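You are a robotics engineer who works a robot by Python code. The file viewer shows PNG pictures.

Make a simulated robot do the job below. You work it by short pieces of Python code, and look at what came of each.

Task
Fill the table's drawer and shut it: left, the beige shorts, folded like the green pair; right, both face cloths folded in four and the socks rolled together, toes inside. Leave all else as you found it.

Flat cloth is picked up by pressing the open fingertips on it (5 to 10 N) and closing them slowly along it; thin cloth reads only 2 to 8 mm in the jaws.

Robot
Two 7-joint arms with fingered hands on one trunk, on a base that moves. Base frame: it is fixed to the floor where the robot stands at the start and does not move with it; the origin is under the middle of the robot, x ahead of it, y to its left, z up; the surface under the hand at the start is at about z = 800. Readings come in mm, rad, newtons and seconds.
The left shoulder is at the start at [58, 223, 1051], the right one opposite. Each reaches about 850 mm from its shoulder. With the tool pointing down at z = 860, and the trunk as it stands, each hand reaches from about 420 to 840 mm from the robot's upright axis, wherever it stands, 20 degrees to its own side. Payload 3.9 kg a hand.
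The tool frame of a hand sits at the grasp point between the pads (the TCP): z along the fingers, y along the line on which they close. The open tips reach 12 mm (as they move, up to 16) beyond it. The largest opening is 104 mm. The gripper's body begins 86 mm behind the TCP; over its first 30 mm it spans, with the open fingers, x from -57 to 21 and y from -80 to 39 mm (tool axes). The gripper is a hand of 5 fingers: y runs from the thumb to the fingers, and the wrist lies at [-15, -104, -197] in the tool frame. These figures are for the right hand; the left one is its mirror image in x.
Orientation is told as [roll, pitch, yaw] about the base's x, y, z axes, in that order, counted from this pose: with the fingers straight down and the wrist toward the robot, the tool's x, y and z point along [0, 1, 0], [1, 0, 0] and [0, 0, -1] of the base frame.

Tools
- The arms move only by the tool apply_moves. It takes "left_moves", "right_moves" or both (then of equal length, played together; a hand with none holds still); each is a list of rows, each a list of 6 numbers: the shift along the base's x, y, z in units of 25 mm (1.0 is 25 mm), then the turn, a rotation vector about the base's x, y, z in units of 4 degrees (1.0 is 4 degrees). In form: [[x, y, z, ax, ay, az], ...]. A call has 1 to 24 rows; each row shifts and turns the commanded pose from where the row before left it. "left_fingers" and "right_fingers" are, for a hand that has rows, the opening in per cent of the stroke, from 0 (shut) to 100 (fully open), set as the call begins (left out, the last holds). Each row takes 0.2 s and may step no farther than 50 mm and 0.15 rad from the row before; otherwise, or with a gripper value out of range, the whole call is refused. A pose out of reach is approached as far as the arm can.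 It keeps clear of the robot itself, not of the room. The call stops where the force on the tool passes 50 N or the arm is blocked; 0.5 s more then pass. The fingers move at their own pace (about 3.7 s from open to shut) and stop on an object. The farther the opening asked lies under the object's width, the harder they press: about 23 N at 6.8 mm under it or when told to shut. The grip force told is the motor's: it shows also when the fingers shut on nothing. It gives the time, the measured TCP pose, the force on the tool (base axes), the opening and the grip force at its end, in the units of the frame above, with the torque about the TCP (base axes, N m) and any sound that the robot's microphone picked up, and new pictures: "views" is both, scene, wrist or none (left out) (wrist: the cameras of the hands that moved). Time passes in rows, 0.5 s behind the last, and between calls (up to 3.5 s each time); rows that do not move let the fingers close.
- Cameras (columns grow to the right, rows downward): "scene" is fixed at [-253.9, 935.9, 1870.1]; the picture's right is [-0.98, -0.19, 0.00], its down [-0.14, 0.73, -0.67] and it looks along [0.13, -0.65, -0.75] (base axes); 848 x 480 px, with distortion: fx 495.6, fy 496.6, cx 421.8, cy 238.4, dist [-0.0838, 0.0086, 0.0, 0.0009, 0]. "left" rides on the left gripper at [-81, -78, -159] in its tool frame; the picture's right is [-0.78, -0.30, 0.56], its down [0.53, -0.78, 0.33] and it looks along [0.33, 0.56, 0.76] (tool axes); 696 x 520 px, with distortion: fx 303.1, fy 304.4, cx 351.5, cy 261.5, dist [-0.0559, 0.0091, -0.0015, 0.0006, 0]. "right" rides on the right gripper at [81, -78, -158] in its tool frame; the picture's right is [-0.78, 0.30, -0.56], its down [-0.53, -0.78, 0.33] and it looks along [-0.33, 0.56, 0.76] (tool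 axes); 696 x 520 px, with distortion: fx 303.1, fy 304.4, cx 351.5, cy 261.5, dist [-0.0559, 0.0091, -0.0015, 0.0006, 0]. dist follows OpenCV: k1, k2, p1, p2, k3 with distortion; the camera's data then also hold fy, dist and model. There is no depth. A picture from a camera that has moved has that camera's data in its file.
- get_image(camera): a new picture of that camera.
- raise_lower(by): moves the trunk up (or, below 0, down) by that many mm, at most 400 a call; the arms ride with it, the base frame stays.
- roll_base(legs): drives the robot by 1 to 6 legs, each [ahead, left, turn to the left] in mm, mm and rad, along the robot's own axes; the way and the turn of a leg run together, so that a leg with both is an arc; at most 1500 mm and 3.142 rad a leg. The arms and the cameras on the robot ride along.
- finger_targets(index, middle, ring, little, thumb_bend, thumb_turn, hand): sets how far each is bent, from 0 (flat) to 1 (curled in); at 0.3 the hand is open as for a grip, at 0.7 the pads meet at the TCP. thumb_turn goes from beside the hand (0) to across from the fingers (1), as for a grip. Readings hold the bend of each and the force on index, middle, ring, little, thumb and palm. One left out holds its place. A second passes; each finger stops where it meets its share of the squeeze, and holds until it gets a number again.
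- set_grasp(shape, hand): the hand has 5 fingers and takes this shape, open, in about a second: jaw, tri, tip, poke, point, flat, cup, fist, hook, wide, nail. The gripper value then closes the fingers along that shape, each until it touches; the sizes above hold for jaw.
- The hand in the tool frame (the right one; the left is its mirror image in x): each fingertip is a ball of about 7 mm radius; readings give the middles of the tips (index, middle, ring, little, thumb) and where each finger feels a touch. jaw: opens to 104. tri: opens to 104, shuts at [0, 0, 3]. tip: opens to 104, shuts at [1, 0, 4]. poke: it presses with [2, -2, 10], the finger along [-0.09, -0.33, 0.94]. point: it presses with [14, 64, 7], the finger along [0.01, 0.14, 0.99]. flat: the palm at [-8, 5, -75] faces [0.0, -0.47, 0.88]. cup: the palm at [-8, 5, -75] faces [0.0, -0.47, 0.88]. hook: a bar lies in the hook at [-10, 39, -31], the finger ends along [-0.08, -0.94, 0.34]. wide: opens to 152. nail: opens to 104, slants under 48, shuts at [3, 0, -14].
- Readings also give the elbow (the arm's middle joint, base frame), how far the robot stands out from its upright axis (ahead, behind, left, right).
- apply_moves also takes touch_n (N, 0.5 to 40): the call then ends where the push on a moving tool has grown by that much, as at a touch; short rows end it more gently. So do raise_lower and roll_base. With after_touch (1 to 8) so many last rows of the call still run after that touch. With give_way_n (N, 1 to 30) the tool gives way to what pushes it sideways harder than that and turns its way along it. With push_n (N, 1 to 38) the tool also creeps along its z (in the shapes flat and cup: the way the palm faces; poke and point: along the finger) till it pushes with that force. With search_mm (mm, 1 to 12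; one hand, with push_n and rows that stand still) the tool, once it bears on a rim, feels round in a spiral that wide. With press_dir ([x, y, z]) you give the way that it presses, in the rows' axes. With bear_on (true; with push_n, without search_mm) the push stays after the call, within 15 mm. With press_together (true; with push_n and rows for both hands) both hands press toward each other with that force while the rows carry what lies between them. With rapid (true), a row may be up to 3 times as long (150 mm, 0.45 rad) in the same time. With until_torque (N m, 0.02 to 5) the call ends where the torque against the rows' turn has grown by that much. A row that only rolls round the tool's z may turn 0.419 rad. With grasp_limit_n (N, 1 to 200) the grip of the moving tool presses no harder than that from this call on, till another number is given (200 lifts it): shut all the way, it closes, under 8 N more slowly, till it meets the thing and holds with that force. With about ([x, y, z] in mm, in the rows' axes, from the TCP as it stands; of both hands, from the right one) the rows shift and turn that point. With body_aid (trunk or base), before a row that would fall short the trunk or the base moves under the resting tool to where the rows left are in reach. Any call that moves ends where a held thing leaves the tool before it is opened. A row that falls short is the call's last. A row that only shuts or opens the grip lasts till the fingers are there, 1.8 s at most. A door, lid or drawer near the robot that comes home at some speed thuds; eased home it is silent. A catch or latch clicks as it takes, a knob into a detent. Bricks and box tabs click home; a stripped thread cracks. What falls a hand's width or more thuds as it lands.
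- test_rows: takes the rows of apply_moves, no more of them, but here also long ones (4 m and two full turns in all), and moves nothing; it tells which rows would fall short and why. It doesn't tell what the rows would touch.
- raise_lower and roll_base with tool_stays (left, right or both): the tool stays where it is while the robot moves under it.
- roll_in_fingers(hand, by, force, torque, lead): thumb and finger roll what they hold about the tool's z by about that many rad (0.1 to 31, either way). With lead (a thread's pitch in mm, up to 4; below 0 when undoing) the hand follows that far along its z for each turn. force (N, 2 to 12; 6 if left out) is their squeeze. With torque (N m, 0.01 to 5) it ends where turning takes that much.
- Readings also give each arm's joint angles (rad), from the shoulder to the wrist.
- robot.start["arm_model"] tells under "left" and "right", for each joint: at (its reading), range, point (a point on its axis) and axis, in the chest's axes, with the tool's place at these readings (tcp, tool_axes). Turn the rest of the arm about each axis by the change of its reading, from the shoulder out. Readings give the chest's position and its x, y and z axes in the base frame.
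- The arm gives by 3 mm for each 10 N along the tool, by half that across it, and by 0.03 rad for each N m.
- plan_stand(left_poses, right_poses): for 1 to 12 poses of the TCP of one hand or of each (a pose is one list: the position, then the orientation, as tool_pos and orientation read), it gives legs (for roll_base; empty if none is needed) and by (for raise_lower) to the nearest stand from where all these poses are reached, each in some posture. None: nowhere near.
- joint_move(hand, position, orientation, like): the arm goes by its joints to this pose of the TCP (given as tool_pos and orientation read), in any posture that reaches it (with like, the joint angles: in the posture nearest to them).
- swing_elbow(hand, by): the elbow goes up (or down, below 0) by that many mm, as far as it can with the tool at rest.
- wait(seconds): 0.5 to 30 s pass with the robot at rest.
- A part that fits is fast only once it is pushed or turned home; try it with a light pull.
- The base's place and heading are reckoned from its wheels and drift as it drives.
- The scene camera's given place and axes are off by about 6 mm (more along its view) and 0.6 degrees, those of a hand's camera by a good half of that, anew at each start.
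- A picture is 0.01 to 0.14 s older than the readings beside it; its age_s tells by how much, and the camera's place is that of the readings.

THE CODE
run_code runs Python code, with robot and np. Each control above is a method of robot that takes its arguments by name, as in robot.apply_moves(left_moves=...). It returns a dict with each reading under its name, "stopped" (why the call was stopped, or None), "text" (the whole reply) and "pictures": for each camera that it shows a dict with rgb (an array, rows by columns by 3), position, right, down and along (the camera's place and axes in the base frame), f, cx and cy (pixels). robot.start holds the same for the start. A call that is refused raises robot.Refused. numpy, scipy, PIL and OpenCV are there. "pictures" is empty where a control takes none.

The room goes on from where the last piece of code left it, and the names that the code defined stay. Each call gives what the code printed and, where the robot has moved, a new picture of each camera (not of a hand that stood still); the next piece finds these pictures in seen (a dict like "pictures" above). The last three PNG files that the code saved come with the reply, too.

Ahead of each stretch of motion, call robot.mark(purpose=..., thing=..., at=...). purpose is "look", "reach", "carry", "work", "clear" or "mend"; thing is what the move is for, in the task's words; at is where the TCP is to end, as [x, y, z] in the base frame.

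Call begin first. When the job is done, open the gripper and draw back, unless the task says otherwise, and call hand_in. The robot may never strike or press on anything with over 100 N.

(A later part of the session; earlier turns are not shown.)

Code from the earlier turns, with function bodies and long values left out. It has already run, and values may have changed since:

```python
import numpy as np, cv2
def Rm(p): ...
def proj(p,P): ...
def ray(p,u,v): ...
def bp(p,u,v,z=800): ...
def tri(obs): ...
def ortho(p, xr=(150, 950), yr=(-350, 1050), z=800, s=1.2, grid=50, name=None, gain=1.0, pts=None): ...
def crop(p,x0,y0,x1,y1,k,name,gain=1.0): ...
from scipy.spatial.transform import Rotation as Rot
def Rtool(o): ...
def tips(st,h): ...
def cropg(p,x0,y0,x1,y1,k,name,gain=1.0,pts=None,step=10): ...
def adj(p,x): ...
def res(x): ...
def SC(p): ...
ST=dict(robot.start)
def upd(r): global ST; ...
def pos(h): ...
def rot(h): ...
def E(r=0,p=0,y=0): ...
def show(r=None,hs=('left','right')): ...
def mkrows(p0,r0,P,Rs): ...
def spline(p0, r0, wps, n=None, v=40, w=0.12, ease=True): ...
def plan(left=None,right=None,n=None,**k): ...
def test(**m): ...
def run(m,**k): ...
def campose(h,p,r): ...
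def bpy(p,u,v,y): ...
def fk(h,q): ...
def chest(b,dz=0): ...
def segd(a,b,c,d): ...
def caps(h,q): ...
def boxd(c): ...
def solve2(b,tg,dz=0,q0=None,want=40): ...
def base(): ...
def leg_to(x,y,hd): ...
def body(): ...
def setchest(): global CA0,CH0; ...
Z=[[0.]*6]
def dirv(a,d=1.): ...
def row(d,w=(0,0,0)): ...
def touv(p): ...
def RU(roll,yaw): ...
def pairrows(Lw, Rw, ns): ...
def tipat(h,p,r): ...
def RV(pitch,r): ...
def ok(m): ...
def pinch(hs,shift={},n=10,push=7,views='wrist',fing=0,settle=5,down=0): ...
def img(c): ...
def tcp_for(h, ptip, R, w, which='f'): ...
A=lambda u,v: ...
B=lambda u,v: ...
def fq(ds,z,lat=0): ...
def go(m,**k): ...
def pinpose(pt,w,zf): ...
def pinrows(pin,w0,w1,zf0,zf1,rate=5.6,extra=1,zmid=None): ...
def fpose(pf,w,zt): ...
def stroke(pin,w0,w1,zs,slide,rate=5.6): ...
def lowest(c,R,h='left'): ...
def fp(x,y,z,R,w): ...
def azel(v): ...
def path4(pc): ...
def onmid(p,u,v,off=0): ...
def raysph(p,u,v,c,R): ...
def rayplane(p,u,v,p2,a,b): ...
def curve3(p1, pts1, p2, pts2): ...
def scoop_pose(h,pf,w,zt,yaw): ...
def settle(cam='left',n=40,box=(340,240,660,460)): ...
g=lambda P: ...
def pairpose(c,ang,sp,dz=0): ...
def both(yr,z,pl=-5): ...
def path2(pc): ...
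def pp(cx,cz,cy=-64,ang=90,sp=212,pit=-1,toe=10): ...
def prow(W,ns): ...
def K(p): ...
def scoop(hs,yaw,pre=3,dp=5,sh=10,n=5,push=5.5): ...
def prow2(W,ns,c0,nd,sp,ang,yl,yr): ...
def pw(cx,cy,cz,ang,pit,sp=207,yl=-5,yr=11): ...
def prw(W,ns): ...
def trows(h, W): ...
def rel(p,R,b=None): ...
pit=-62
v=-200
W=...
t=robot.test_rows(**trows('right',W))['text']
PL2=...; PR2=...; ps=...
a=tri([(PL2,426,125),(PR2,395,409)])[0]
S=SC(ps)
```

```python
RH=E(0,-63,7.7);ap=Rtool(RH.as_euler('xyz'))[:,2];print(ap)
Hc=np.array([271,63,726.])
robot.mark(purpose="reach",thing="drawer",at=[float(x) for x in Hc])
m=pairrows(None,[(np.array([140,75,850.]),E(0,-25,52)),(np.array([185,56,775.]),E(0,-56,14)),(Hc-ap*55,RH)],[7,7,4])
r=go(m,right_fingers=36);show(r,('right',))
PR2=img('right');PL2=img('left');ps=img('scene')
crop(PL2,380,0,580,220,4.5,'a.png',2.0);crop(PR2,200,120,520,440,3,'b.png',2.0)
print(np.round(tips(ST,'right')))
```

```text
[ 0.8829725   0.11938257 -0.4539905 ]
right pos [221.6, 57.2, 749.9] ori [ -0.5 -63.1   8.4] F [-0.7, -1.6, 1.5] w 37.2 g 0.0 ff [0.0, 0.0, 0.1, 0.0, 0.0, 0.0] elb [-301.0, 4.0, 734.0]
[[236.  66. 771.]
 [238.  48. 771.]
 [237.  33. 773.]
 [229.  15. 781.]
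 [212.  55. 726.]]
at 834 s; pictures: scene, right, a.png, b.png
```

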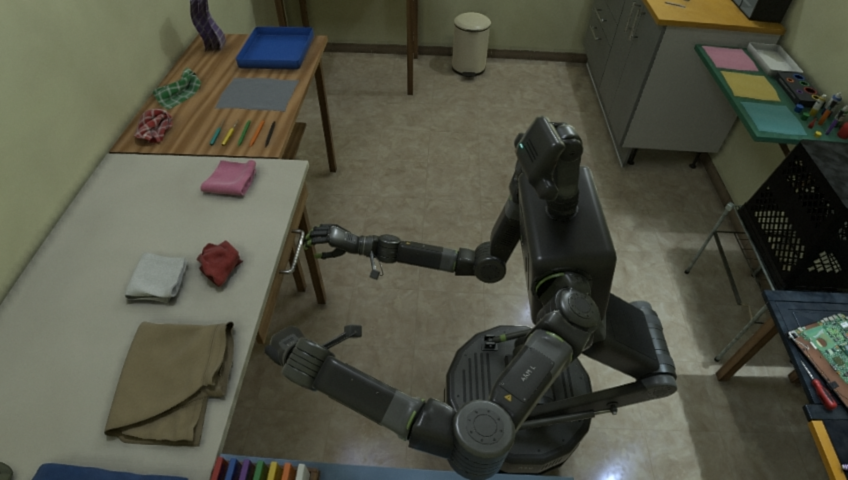

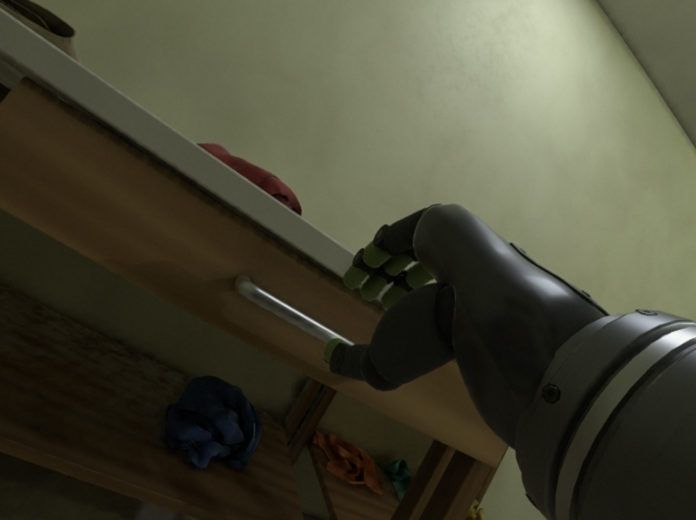

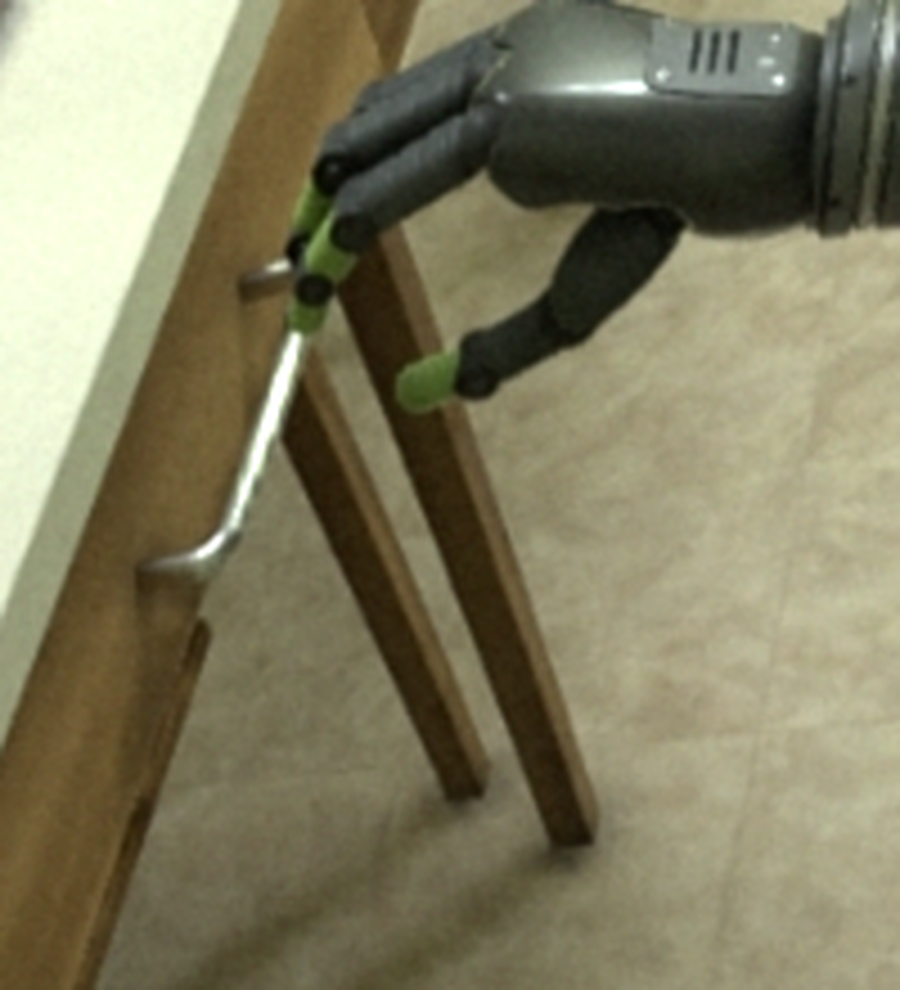

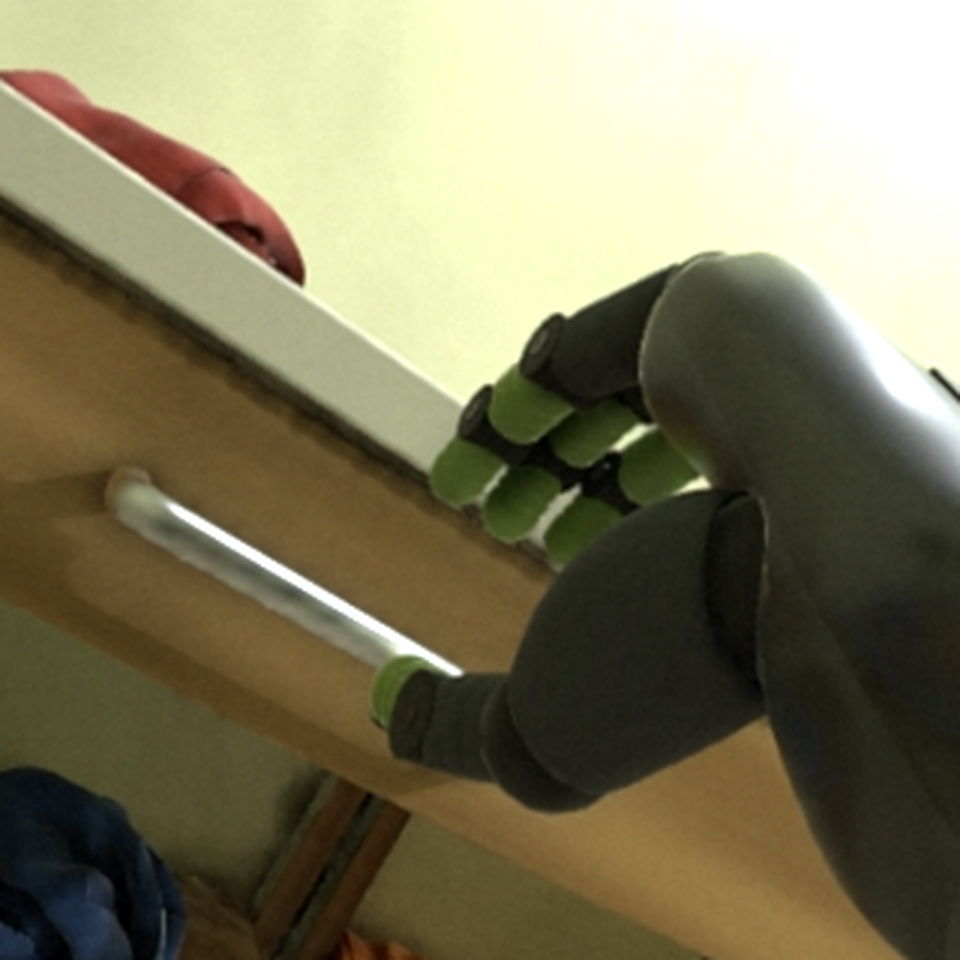

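```python
def plane(p,a,b):
    o,d1=ray(p,*a);_,d2=ray(p,*b);n=np.cross(d1,d2);return o,n/np.linalg.norm(n)
o2,n2=plane(PR2,(256.7,293.3),(333.3,338.3))
for uv in ((444.4,76.7),(438.2,96),(432.2,115.6)):
    o,d=ray(PL2,*uv);t=np.dot(o2-o,n2)/np.dot(d,n2);print(np.round(o+t*d,1))
# drawer face and table edge
print('post root',tri([(PL2,380+140/4.5,573/4.5),(PR2,200+128/3,120+488/3)]))
o2,n2=plane(PR2,(200,147),(352,258))
for uv in ((380+245/4.5,0),(380+8/4.5,590/4.5)):
    o,d=ray(PL2,*uv);t=np.dot(o2-o,n2)/np.dot(d,n2);print('top edge',np.round(o+t*d,1))
for n,uv in dict(TL=(22,77),BR=(495,468),B1=(0,208),B2=(330,386)).items():
    o,d=ray(PR2,*uv);nn=dirv(7.7,1);t=np.dot(np.array([308,60,0])-o,nn)/np.dot(d,nn);print(n,np.round(o+t*d))
```

```text
[271.8  23.1 729.6]
[267.   70.  729.7]
[261.8 115.2 729.9]
post root (array([301.53655614, 128.8017419 , 726.20420695]), [1.9861784687616282, 1.9861784687614554])
top edge [ 316.4 -115.6  791.8]
top edge [284.3 206.2 799.2]
TL [272. 323. 769.]
BR [ 349. -246.  684.]
B1 [277. 286. 688.]
B2 [315.  11. 686.]
at 834 s; pictures: none, as the robot has not moved
```

```python
G=np.array([267.7,62,729.5])+4*ap
m=pairrows(None,[(G-ap*22,RH),(G,RH)],[3,4])
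r=go(m,touch_n=8);show(r,('right',))
r=upd(robot.apply_moves(right_moves=Z*7,right_fingers=0));show(r,('right',));print(ST['right_fingertips'],ST['right_touch'])
PR2=img('right');PL2=img('left')
crop(PL2,380,0,580,220,4.5,'a.png',2.0);crop(PR2,200,160,480,440,3.3,'b.png',2.0)
```

```text
right pos [271.6, 61.5, 729.1] ori [  0.7 -63.1   6.7] F [0.2, 0.3, -0.1] w 37.2 g 0.2 ff [0.0, 0.0, 0.0, 0.1, 0.0, 0.1] elb [-238.0, -72.0, 750.0]
right pos [270.7, 61.8, 729.4] ori [  0.1 -63.1   7.4] F [-2.0, 1.3, 0.5] w 4.1 g 22.7 ff [11.7, 6.2, 4.4, 0.0, 21.6, 0.0] elb [-239.0, -73.0, 749.0]
[[2.9, 8.1, 3.6], [-9.7, 8.2, 4.0], [-27.9, 8.0, 0.6], [-43.0, 4.2, -11.8], [0.1, -12.3, 2.6]] [[2.1, 3.6, 4.3], [-10.4, 4.0, 3.6], [-27.7, 2.7, 2.6], None, [0.2, -8.2, 4.2]]
at 841 s; pictures: scene, right, a.png, b.png
```

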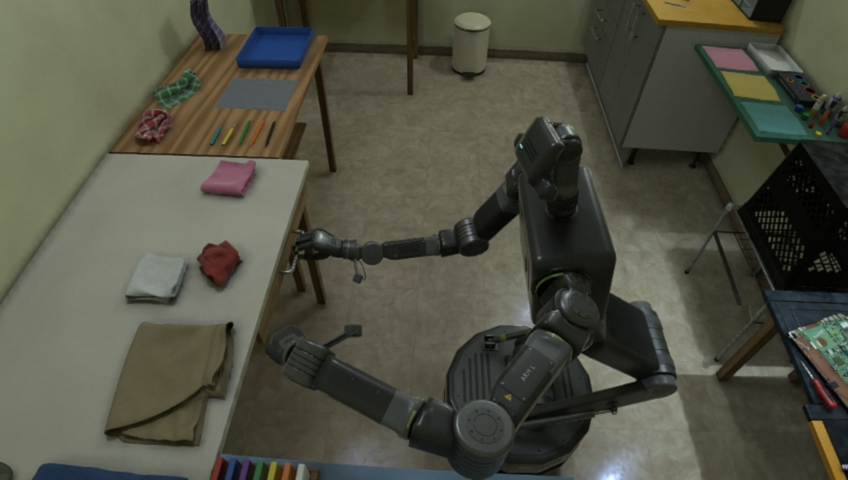

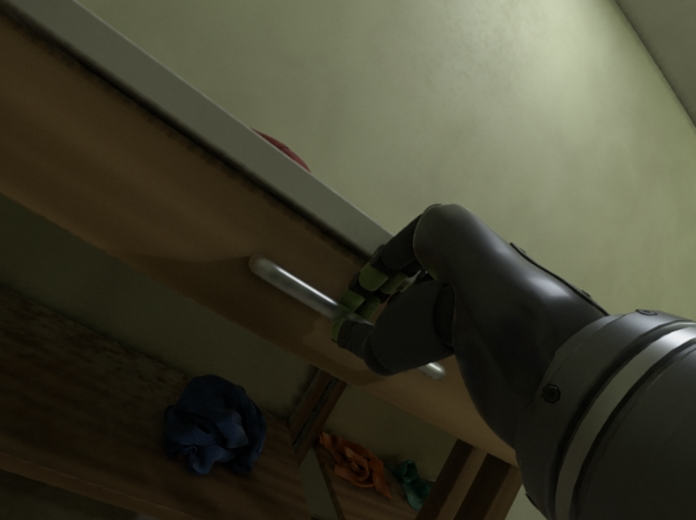

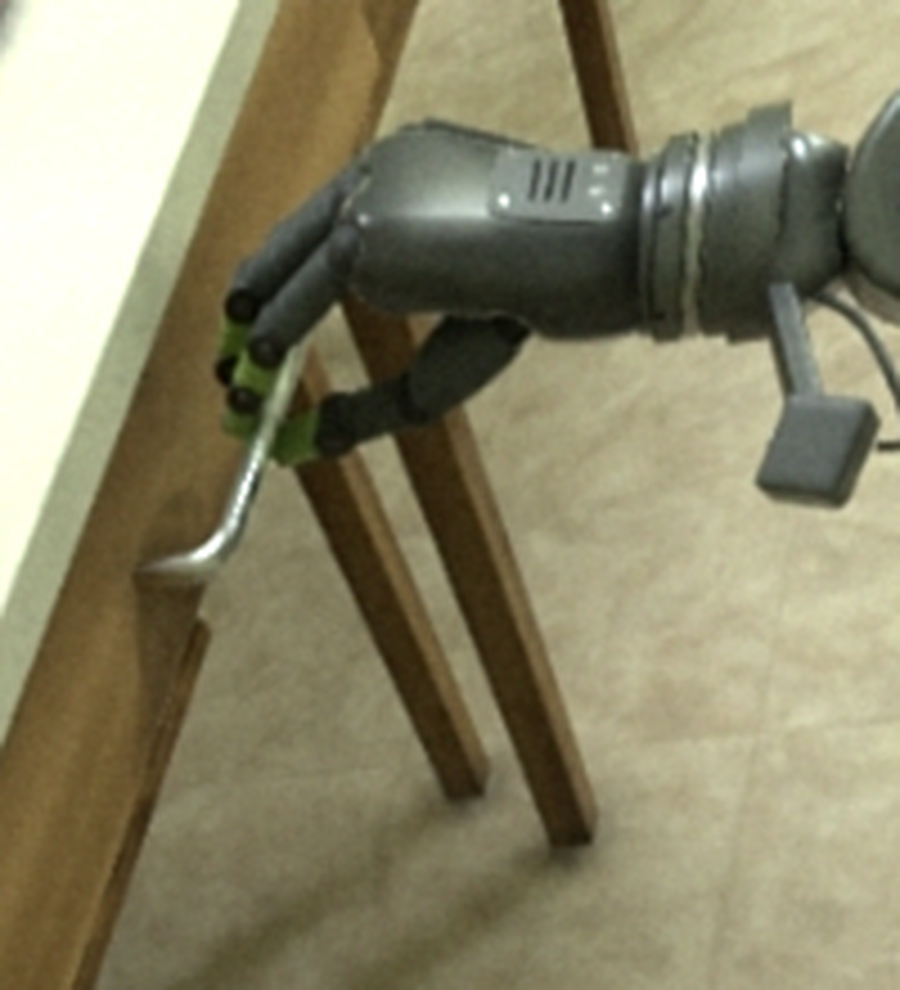

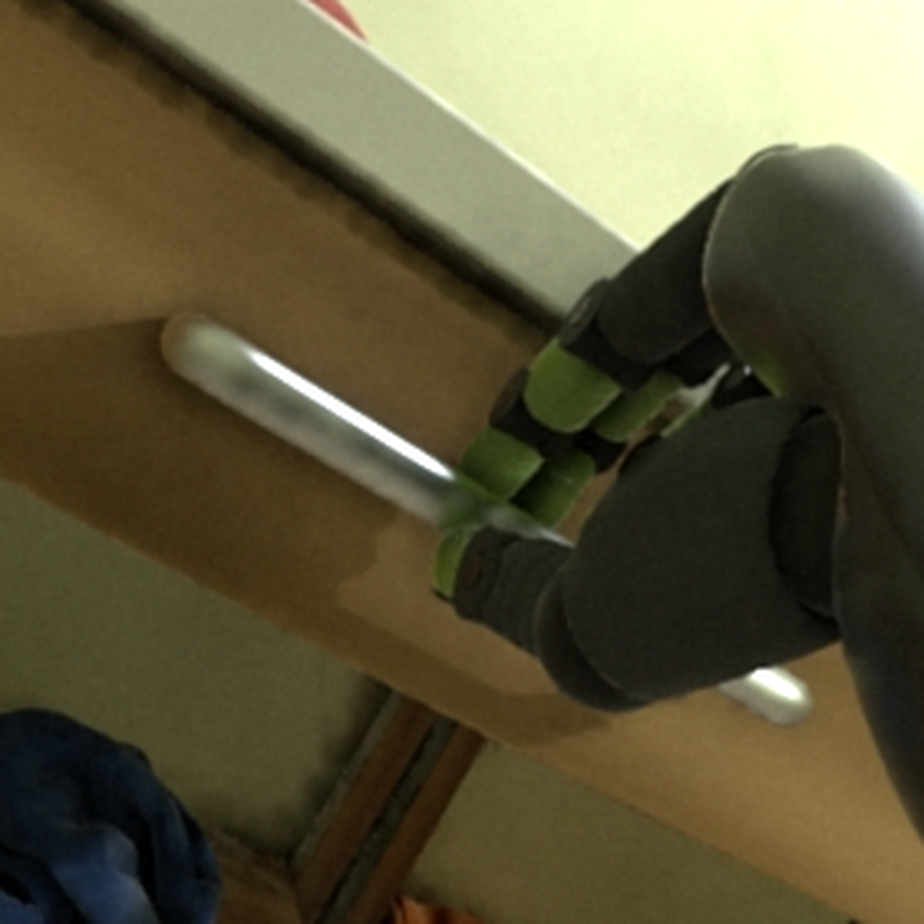

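```python
robot.mark(purpose="work",thing="drawer",at=[-20,22,729])
U=dirv(7.7,1)
r=upd(robot.apply_moves(right_moves=[row(-U*s) for s in (2,3,5,7,9,11,12,12,12,12,12,12)],give_way_n=6));show(r,('right',));print(r['text'][:900])
```

```text
STOPPED: stopped in row 5 (right hand): the held thing left the tool; the commanded pose is now the measured one
right pos [257.9, 59.3, 729.4] ori [  0.7 -63.1   6.7] F [-0.4, 0.0, 0.0] w 0.0 g 18.2 ff [0.1, 0.1, 0.0, 0.0, 0.1, 0.0] elb [-253.0, -71.0, 742.0]
time: 842.7
left_tool_pos: [89.8, 486.2, 924.7]
left_orientation: [-0.005, -0.089, -0.757]
left_wrist_force: [0.0, 0.6, 0.6]
left_torque: [-0.05, 0.06, -0.02]
left_width: 26.0
left_grasp_force: 0.1
left_shape: jaw
left_bend: [0.6, 0.6, 0.61, 0.61, 0.6, 1.0]
left_finger forces: [0.1, 0.0, 0.0, 0.0, 0.1, 0.0]
left_fingertips: [[-6.0, 19.5, 4.0], [11.5, 19.8, 3.1], [26.6, 19.6, 0.2], [43.1, 22.3, -11.9], [-0.1, -19.6, 2.2]]
left_joint angles: [2.058, 0.972, -1.813, 1.44, 2.094, -0.953, -0.539]
left_elbow: [-282.0, 657.0, 1099.0]
right_tool_pos: [257.9, 59.3, 729.4]
right_orientation: [0.012, -1.101, 0.117]
right_wrist_force: [-0.4, 0.0, 0.0]
right_torque: [0.0, -0.03, -0.01]
right_width: 0.0
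right_grasp_force: 18.2
right_shape: jaw
right_bend: [0.69, 0.72, 0.72, 0.71, 0.71, 1.0]
right_finger forces: [0.1, 0.1, 0.0, 0.0, 0.1, 0.0]
right_fingertips: [[7.1, 6.2, 4.8], [-9.5, 2.6, 3.1], [-26.7,
at 843 s; pictures: scene, right
```

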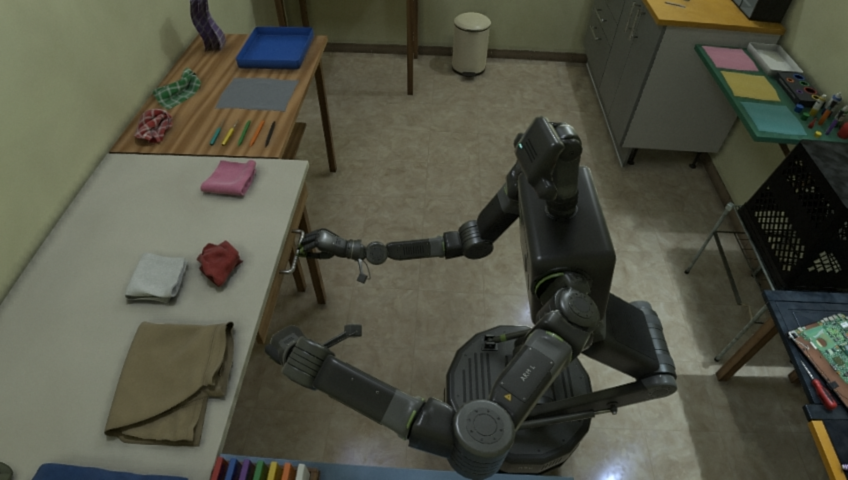

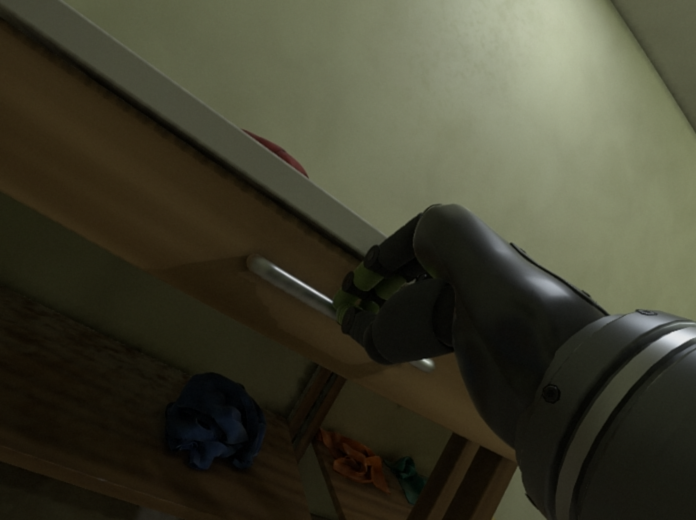

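```python
robot.mark(purpose="mend",thing="drawer",at=[283,64,724])
RH=E(0,-70,7.7);ap=Rtool(RH.as_euler('xyz'))[:,2]
G=np.array([268.5,62,728.5])+16*ap;print(G,lowest(G,RH,'right'))
r=upd(robot.apply_moves(right_moves=Z*4,right_fingers=30))
m=pairrows(None,[(G-ap*14,RH),(G,RH)],[3,3])
r=go(m,touch_n=8);show(r,('right',));print(np.round(tips(ST,'right')))
PL2=img('left');crop(PL2,380,0,580,220,4.5,'a.png',2.0)
```

```text
[283.3995136   64.01449328 723.02767771] {'wrist': (66, 19, 644), 'j6': (15, 7, 621), 'cam': (98, 120, 676), 'knI': (225, 66, 772), 'knL': (227, 5, 769), 'pipI': (264, 67, 764), 'pipL': (262, 16, 760), 'back': (157, 31, 710), 'thumb': (215, 59, 680)}
right pos [283.6, 64.3, 722.8] ori [ -0.4 -70.    7.9] F [0.0, -0.1, -0.1] w 30.9 g 0.0 ff [0.0, 0.0, 0.1, 0.0, 0.0, 0.0] elb [-209.0, -88.0, 767.0]
[[294.  72. 744.]
 [296.  55. 743.]
 [295.  39. 744.]
 [286.  22. 750.]
 [278.  63. 699.]]
at 846 s; pictures: scene, right, a.png
```

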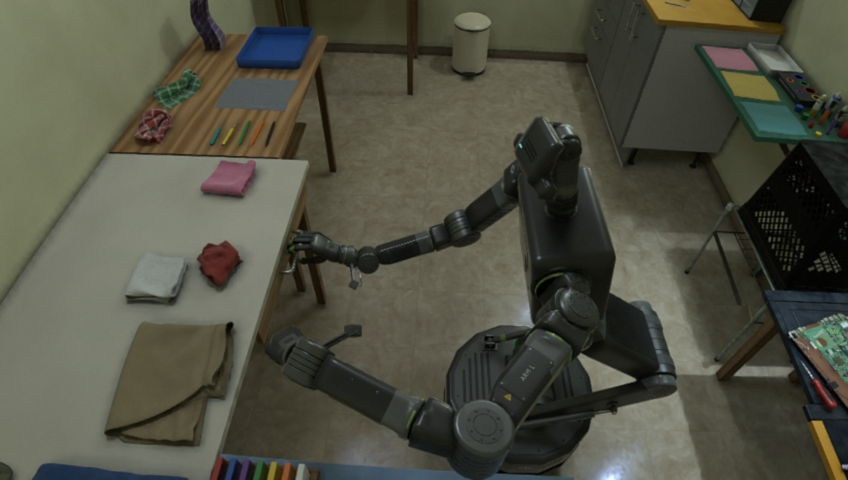

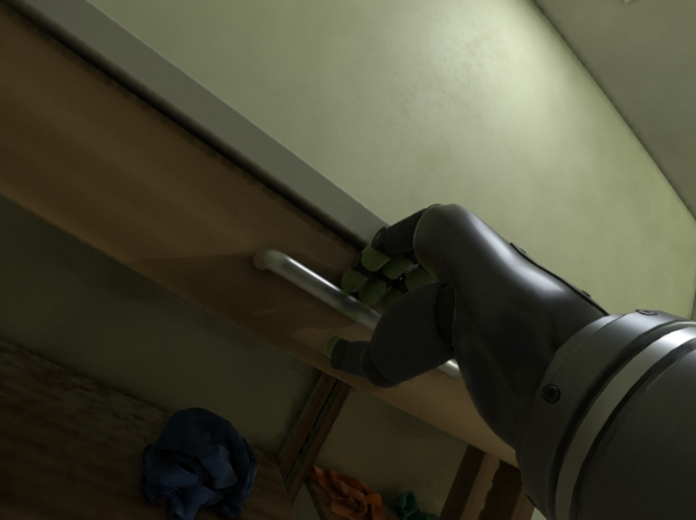

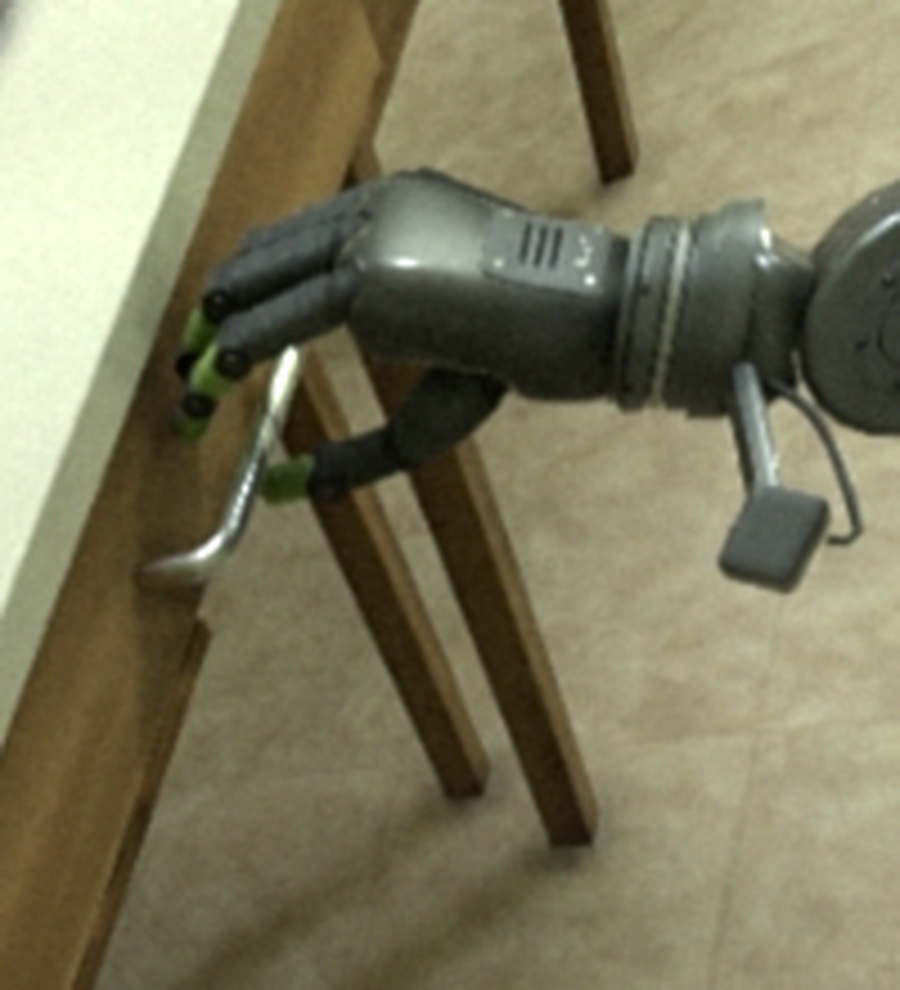

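```python
r=upd(robot.apply_moves(right_moves=[row((0,0,-1))]*4+Z*3,right_fingers=0));show(r,('right',));print(ST['right_touch'])
robot.mark(purpose="work",thing="drawer",at=[-10,25,719])
r=upd(robot.apply_moves(right_moves=[row(-U*4)]*10,touch_n=32));show(r,('right',));print(ST['right_touch']);print([l for l in r['text'].split('\n') if 'sound' in l or 'heard' in l or 'click' in l])
PL2=img('left');crop(PL2,380,0,580,220,4.5,'a.png',2.0)
```

```text
right pos [285.2, 64.3, 719.0] ori [ -0.4 -70.    7.9] F [2.8, -1.4, 1.2] w 0.0 g 22.8 ff [10.2, 0.0, 2.0, 1.2, 19.2, 0.0] elb [-207.0, -87.0, 768.0]
[[7.1, 7.6, -10.8], None, [-28.7, 4.6, -9.3], [-41.8, 8.3, -13.0], [1.3, -2.2, -6.2]]
right pos [245.0, 60.3, 719.6] ori [ -0.6 -69.9   8.3] F [2.6, 1.4, 1.2] w 0.0 g 22.8 ff [11.5, 0.0, 1.6, 2.7, 21.0, 0.0] elb [-249.0, -98.0, 746.0]
[[7.3, 7.7, -11.3], None, [-27.7, 3.6, -9.5], [-42.0, 7.3, -12.9], [0.2, -3.2, -6.2]]
[]
at 851 s; pictures: scene, right, a.png
```

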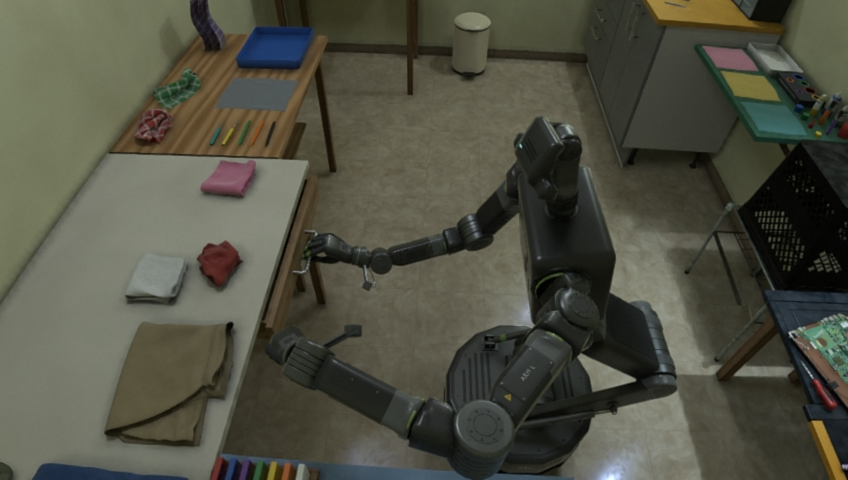

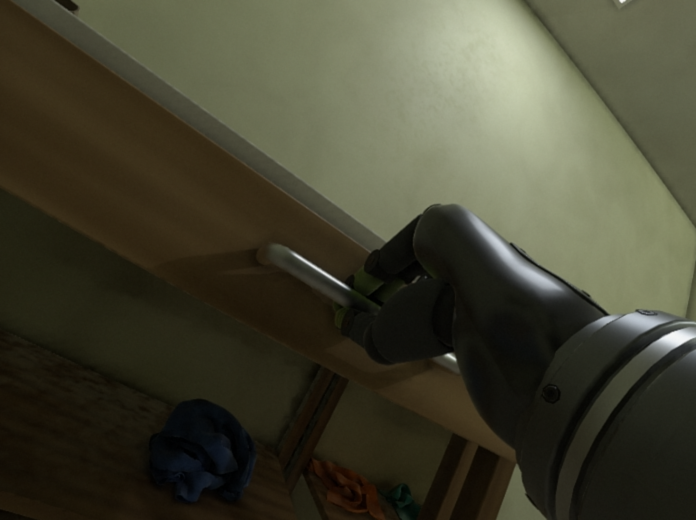

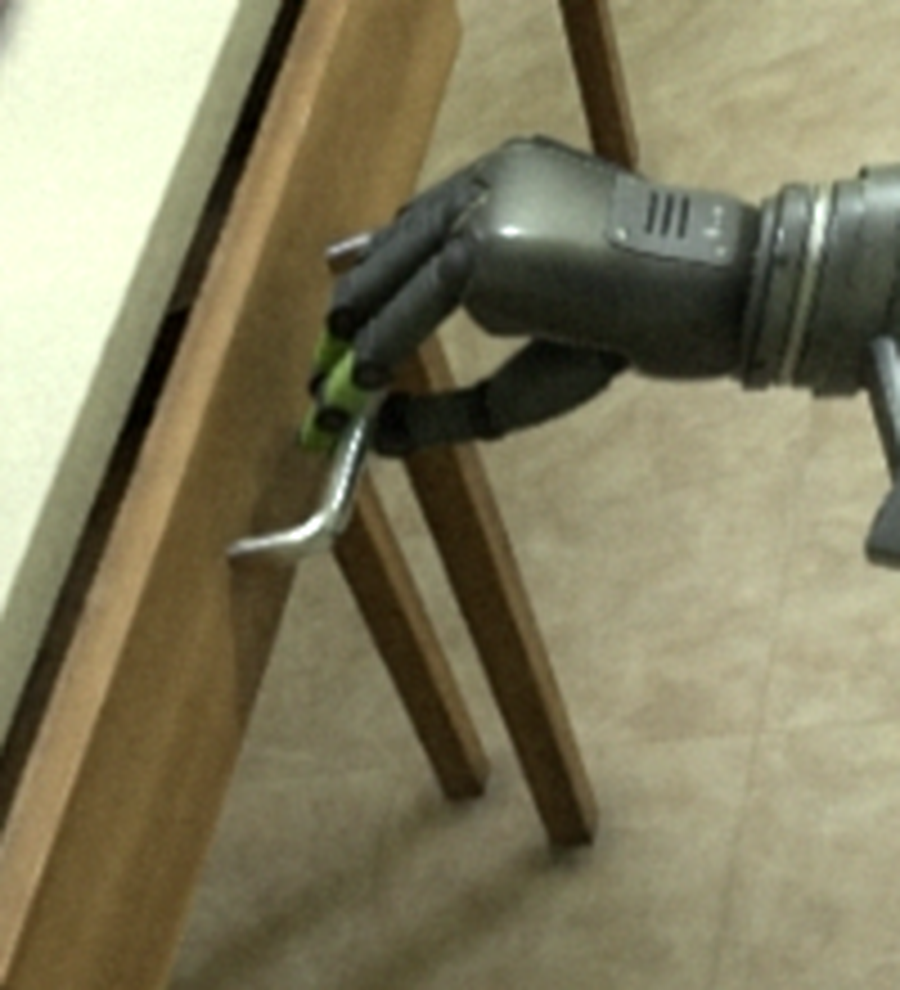

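```python
r=upd(robot.apply_moves(right_moves=[row(-U*s) for s in (5,9,13,15,15,15,15,15,15,15,15,15,12,9,7)],give_way_n=5));show(r,('right',))
PL2=img('left');ps=img('scene');crop(ps,230,140,450,380,4,'a.png',1.7);crop(PL2,330,0,696,400,2.4,'b.png',1.9)
```

```text
right pos [54.9, 39.4, 718.2] ori [ -0.2 -69.9   6.5] F [1.9, 4.6, -0.4] w 0.0 g 23.0 ff [6.9, 0.0, 1.3, 1.7, 20.7, 0.1] elb [-439.0, -125.0, 724.0]
at 854 s; pictures: scene, right, a.png, b.png
```

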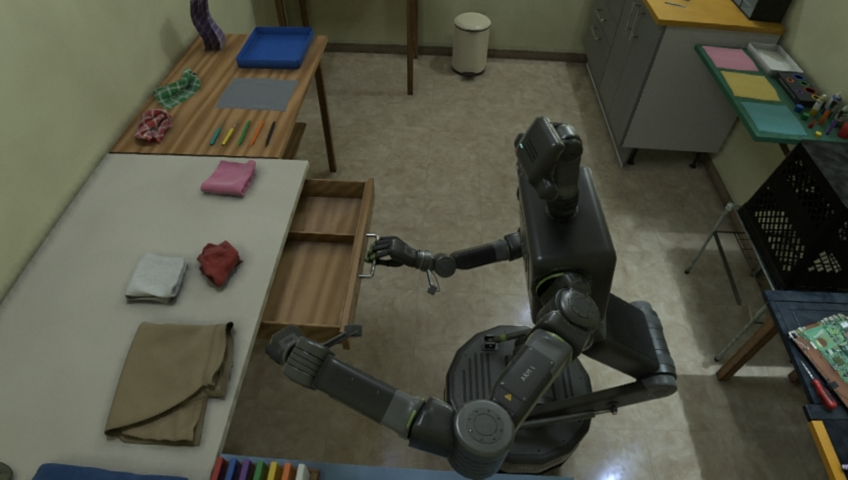

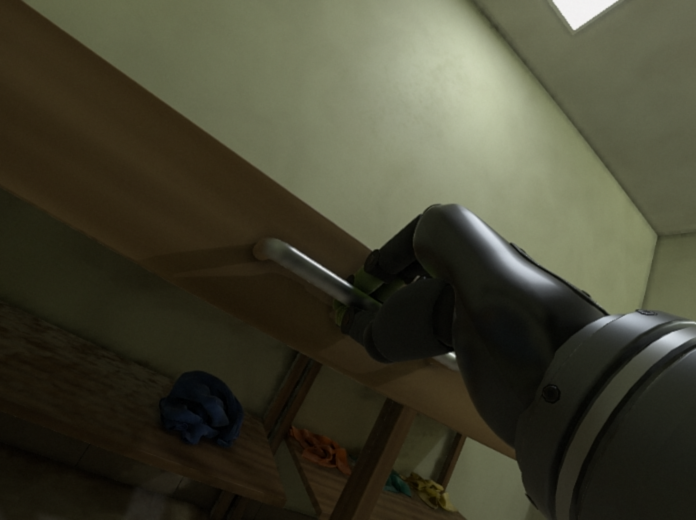

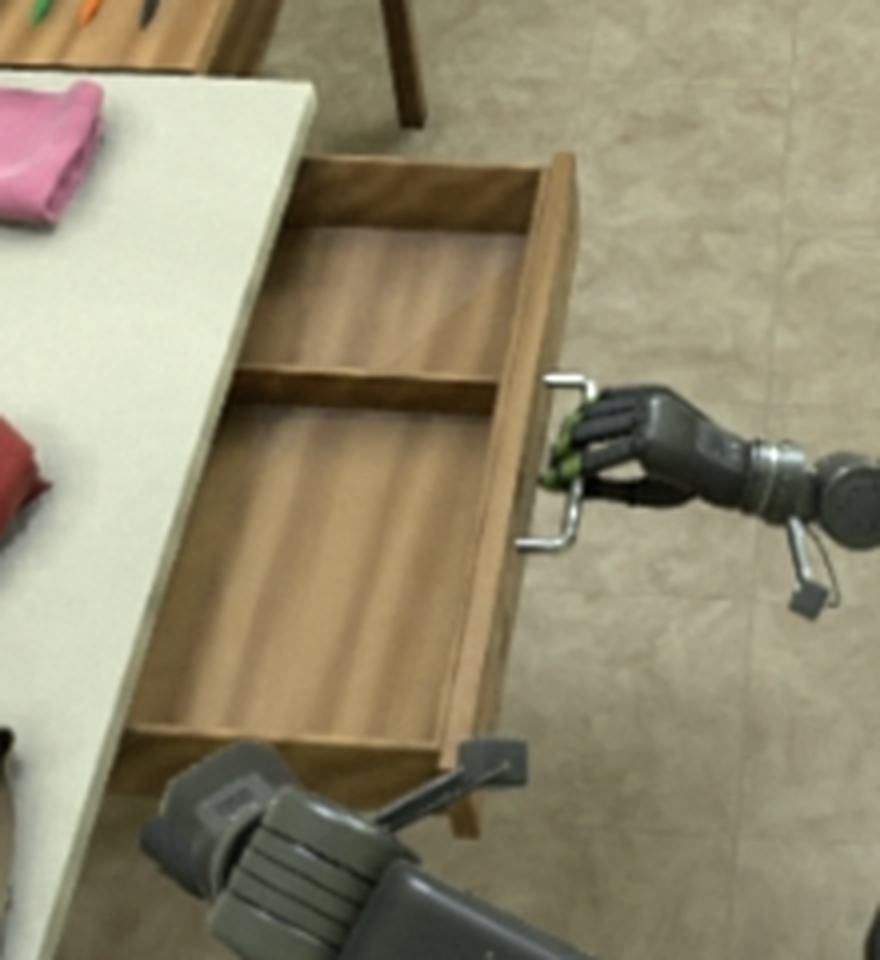

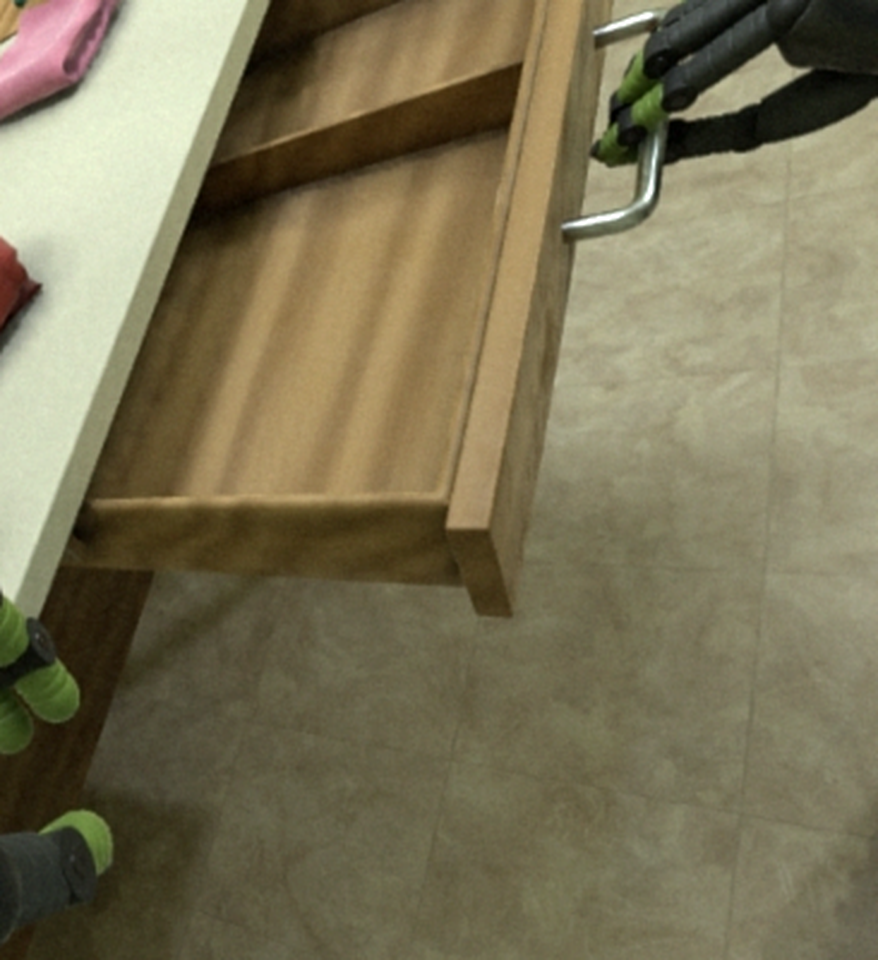

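```python
S=SC(ps)
Lp=lambda u,v:(330+u/2.4,v/2.4); Sp=lambda u,v:(230+u/4,140+v/4)
# register the scene picture to the present odometry frame with the handle and the panel
pairs=[((650,215),(568,543)),((655,17),(590,381)),((565,232),(518,544)),((596,40),(546,381))]
for a,b in pairs: print(np.round(bp(PL2,*Lp(*a),729),1),np.round(bp(S,*Sp(*b),729),1))
print('panel top L',np.round(bp(PL2,*Lp(448,527),769),1),np.round(bp(PL2,*Lp(488,527),769),1),'bottom',np.round(bp(PL2,*Lp(512,616),686),1))
for n,a,b in (('div top front',(520,66),(497,380)),('div floor front',(507,128),(492,413)),('left wall top front',(444,497),(438,747))):
    for z in (695,705,730,745,760):
        print(n,z,np.round(bp(PL2,*Lp(*a),z)),np.round(bp(S,*Sp(*b),z)))
```

```text
[ 27.3 111.4 729. ] [ 27.1 106.4 729. ]
[ 50. -47. 729.] [ 49.4 -48.6 729. ]
[ 64.7 114.9 729. ] [ 62.2 114.4 729. ]
[ 78.3 -41.1 729. ] [ 82.7 -41.9 729. ]
panel top L [ 64.6 323.2 769. ] [ 48.8 321.6 769. ] bottom [ 47.3 325.1 686. ]
div top front 695 [134. -88. 695.] [131. -64. 695.]
div top front 705 [129. -73. 705.] [128. -56. 705.]
div top front 730 [119. -35. 730.] [120. -35. 730.]
div top front 745 [112. -12. 745.] [115. -22. 745.]
div top front 760 [105.  11. 760.] [110.  -9. 760.]
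div floor front 695 [129. -26. 695.] [126. -30. 695.]
div floor front 705 [124. -13. 705.] [123. -22. 705.]
div floor front 730 [114.  21. 730.] [114.  -1. 730.]
div floor front 745 [107.  42. 745.] [109.  11. 745.]
div floor front 760 [101.  62. 760.] [104.  23. 760.]
left wall top front 695 [ 95. 264. 695.] [ 80. 269. 695.]
left wall top front 705 [ 92. 270. 705.] [ 77. 275. 705.]
left wall top front 730 [ 83. 285. 730.] [ 70. 289. 730.]
left wall top front 745 [ 78. 294. 745.] [ 65. 297. 745.]
left wall top front 760 [ 73. 303. 760.] [ 61. 306. 760.]
at 854 s; pictures: none, as the robot has not moved
```

```python
TH=6.1;U=dirv(TH,1);V=dirv(TH+90,1)
def uv(p): p=np.array(p,float);return np.round([p@U,p@V,p[2]],1)
def xy(u,v,z): return U*u+V*v+np.array([0,0,z])
for n,(a,z) in dict(rwall_top_front=((543,170),757),rwall_top_back=((305,157),757),rwall_floor_front=((528,234),692),rwall_floor_back=((285,226),692),div_top_f=((497,380),731),div_top_b=((238,367),731),div_floor_f=((492,413),692),div_floor_b=((228,403),692),lwall_top_f=((438,747),757),lwall_top_b=((128,730),757),edge1=((315,85),800),edge2=((50,900),800),panelR=((574,154),769),panelRi=((555,154),769)).items():
    print(n,uv(bp(S,*Sp(*a),z)))
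for n,(a,z) in dict(lwall_top_f=((444,497),757),lwall_top_b=((90,500),757),div_top_f=((520,64),731),div_top_b=((212,166),731),div_floor_f=((507,128),692),div_floor_b=((195,218),692),inner_front_top=((465,400),757),inner_front_top2=((530,30),757),edge1=((250,0),800),edge2=((12,590),800),panel=((488,527),769),paneli=((448,527),769),rwall_floor=((400,0),692),rwall_floor2=((250,66),692)).items():
    print('L',n,uv(bp(PL2,*Lp(*a),z)))
print('tcp',uv(pos('right')))
o=ortho(S,(0,760),(-300,780),806,0.9,name='a.png',gain=1.5)
```

```text
rwall_top_front [ 110.6 -258.8  757. ]
rwall_top_back [ 312.5 -257.3  757. ]
rwall_floor_front [ 126.5 -248.5  692. ]
rwall_floor_back [ 336.4 -239.8  692. ]
div_top_f [115.2 -46.3 731. ]
div_top_b [318.5 -41.6 731. ]
div_floor_f [122.6 -46.  692. ]
div_floor_b [333.  -37.4 692. ]
lwall_top_f [ 93.7 295.7 757. ]
lwall_top_b [298.9 302.5 757. ]
edge1 [ 307.3 -299.7  800. ]
edge2 [294.5 447.2 800. ]
panelR [  85.1 -267.5  769. ]
panelRi [ 100.8 -266.1  769. ]
L lwall_top_f [105.8 291.6 757. ]
L lwall_top_b [318.7 285.4 757. ]
L div_top_f [114.1 -47.8 731. ]
L div_top_b [338.9 -54.  731. ]
L div_floor_f [126.  -43.9 692. ]
L div_floor_b [373.5 -50.  692. ]
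L inner_front_top [104.7 236.9 757. ]
L inner_front_top2 [104.6 -36.5 757. ]
L edge1 [ 295.1 -132.1  800. ]
L edge2 [312.7 371.4 800. ]
L panel [ 82.7 314.6 769. ]
L paneli [ 98.6 314.5 769. ]
L rwall_floor [ 230.4 -254.   692. ]
L rwall_floor2 [ 371.4 -252.1  692. ]
tcp [ 58.8  33.3 718.2]
at 854 s; pictures: a.png
```

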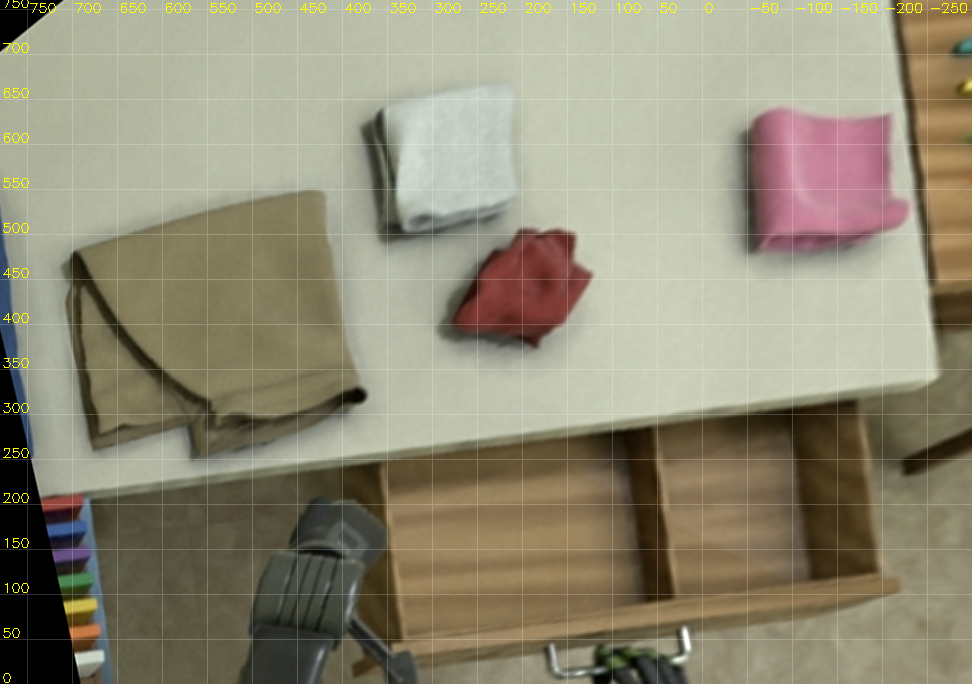

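```python
Ur=dirv(5.6,1)
r=upd(robot.apply_moves(right_moves=[row(-Ur*9)]*12,touch_n=12));show(r,('right',))
PL2=img('left');ps=img('scene');crop(ps,230,140,450,380,4,'a.png',1.7);crop(PL2,330,0,696,400,2.4,'b.png',1.9);print(uv(pos('right')))
```

```text
right pos [-52.6, 28.5, 718.0] ori [ -0.1 -69.9   6.3] F [2.3, 4.9, 0.6] w 0.0 g 22.4 ff [6.0, 0.0, 1.1, 1.5, 0.0, 0.1] elb [-528.0, -156.0, 760.0]
[-49.3  33.9 718. ]
at 859 s; pictures: scene, right, a.png, b.png
```

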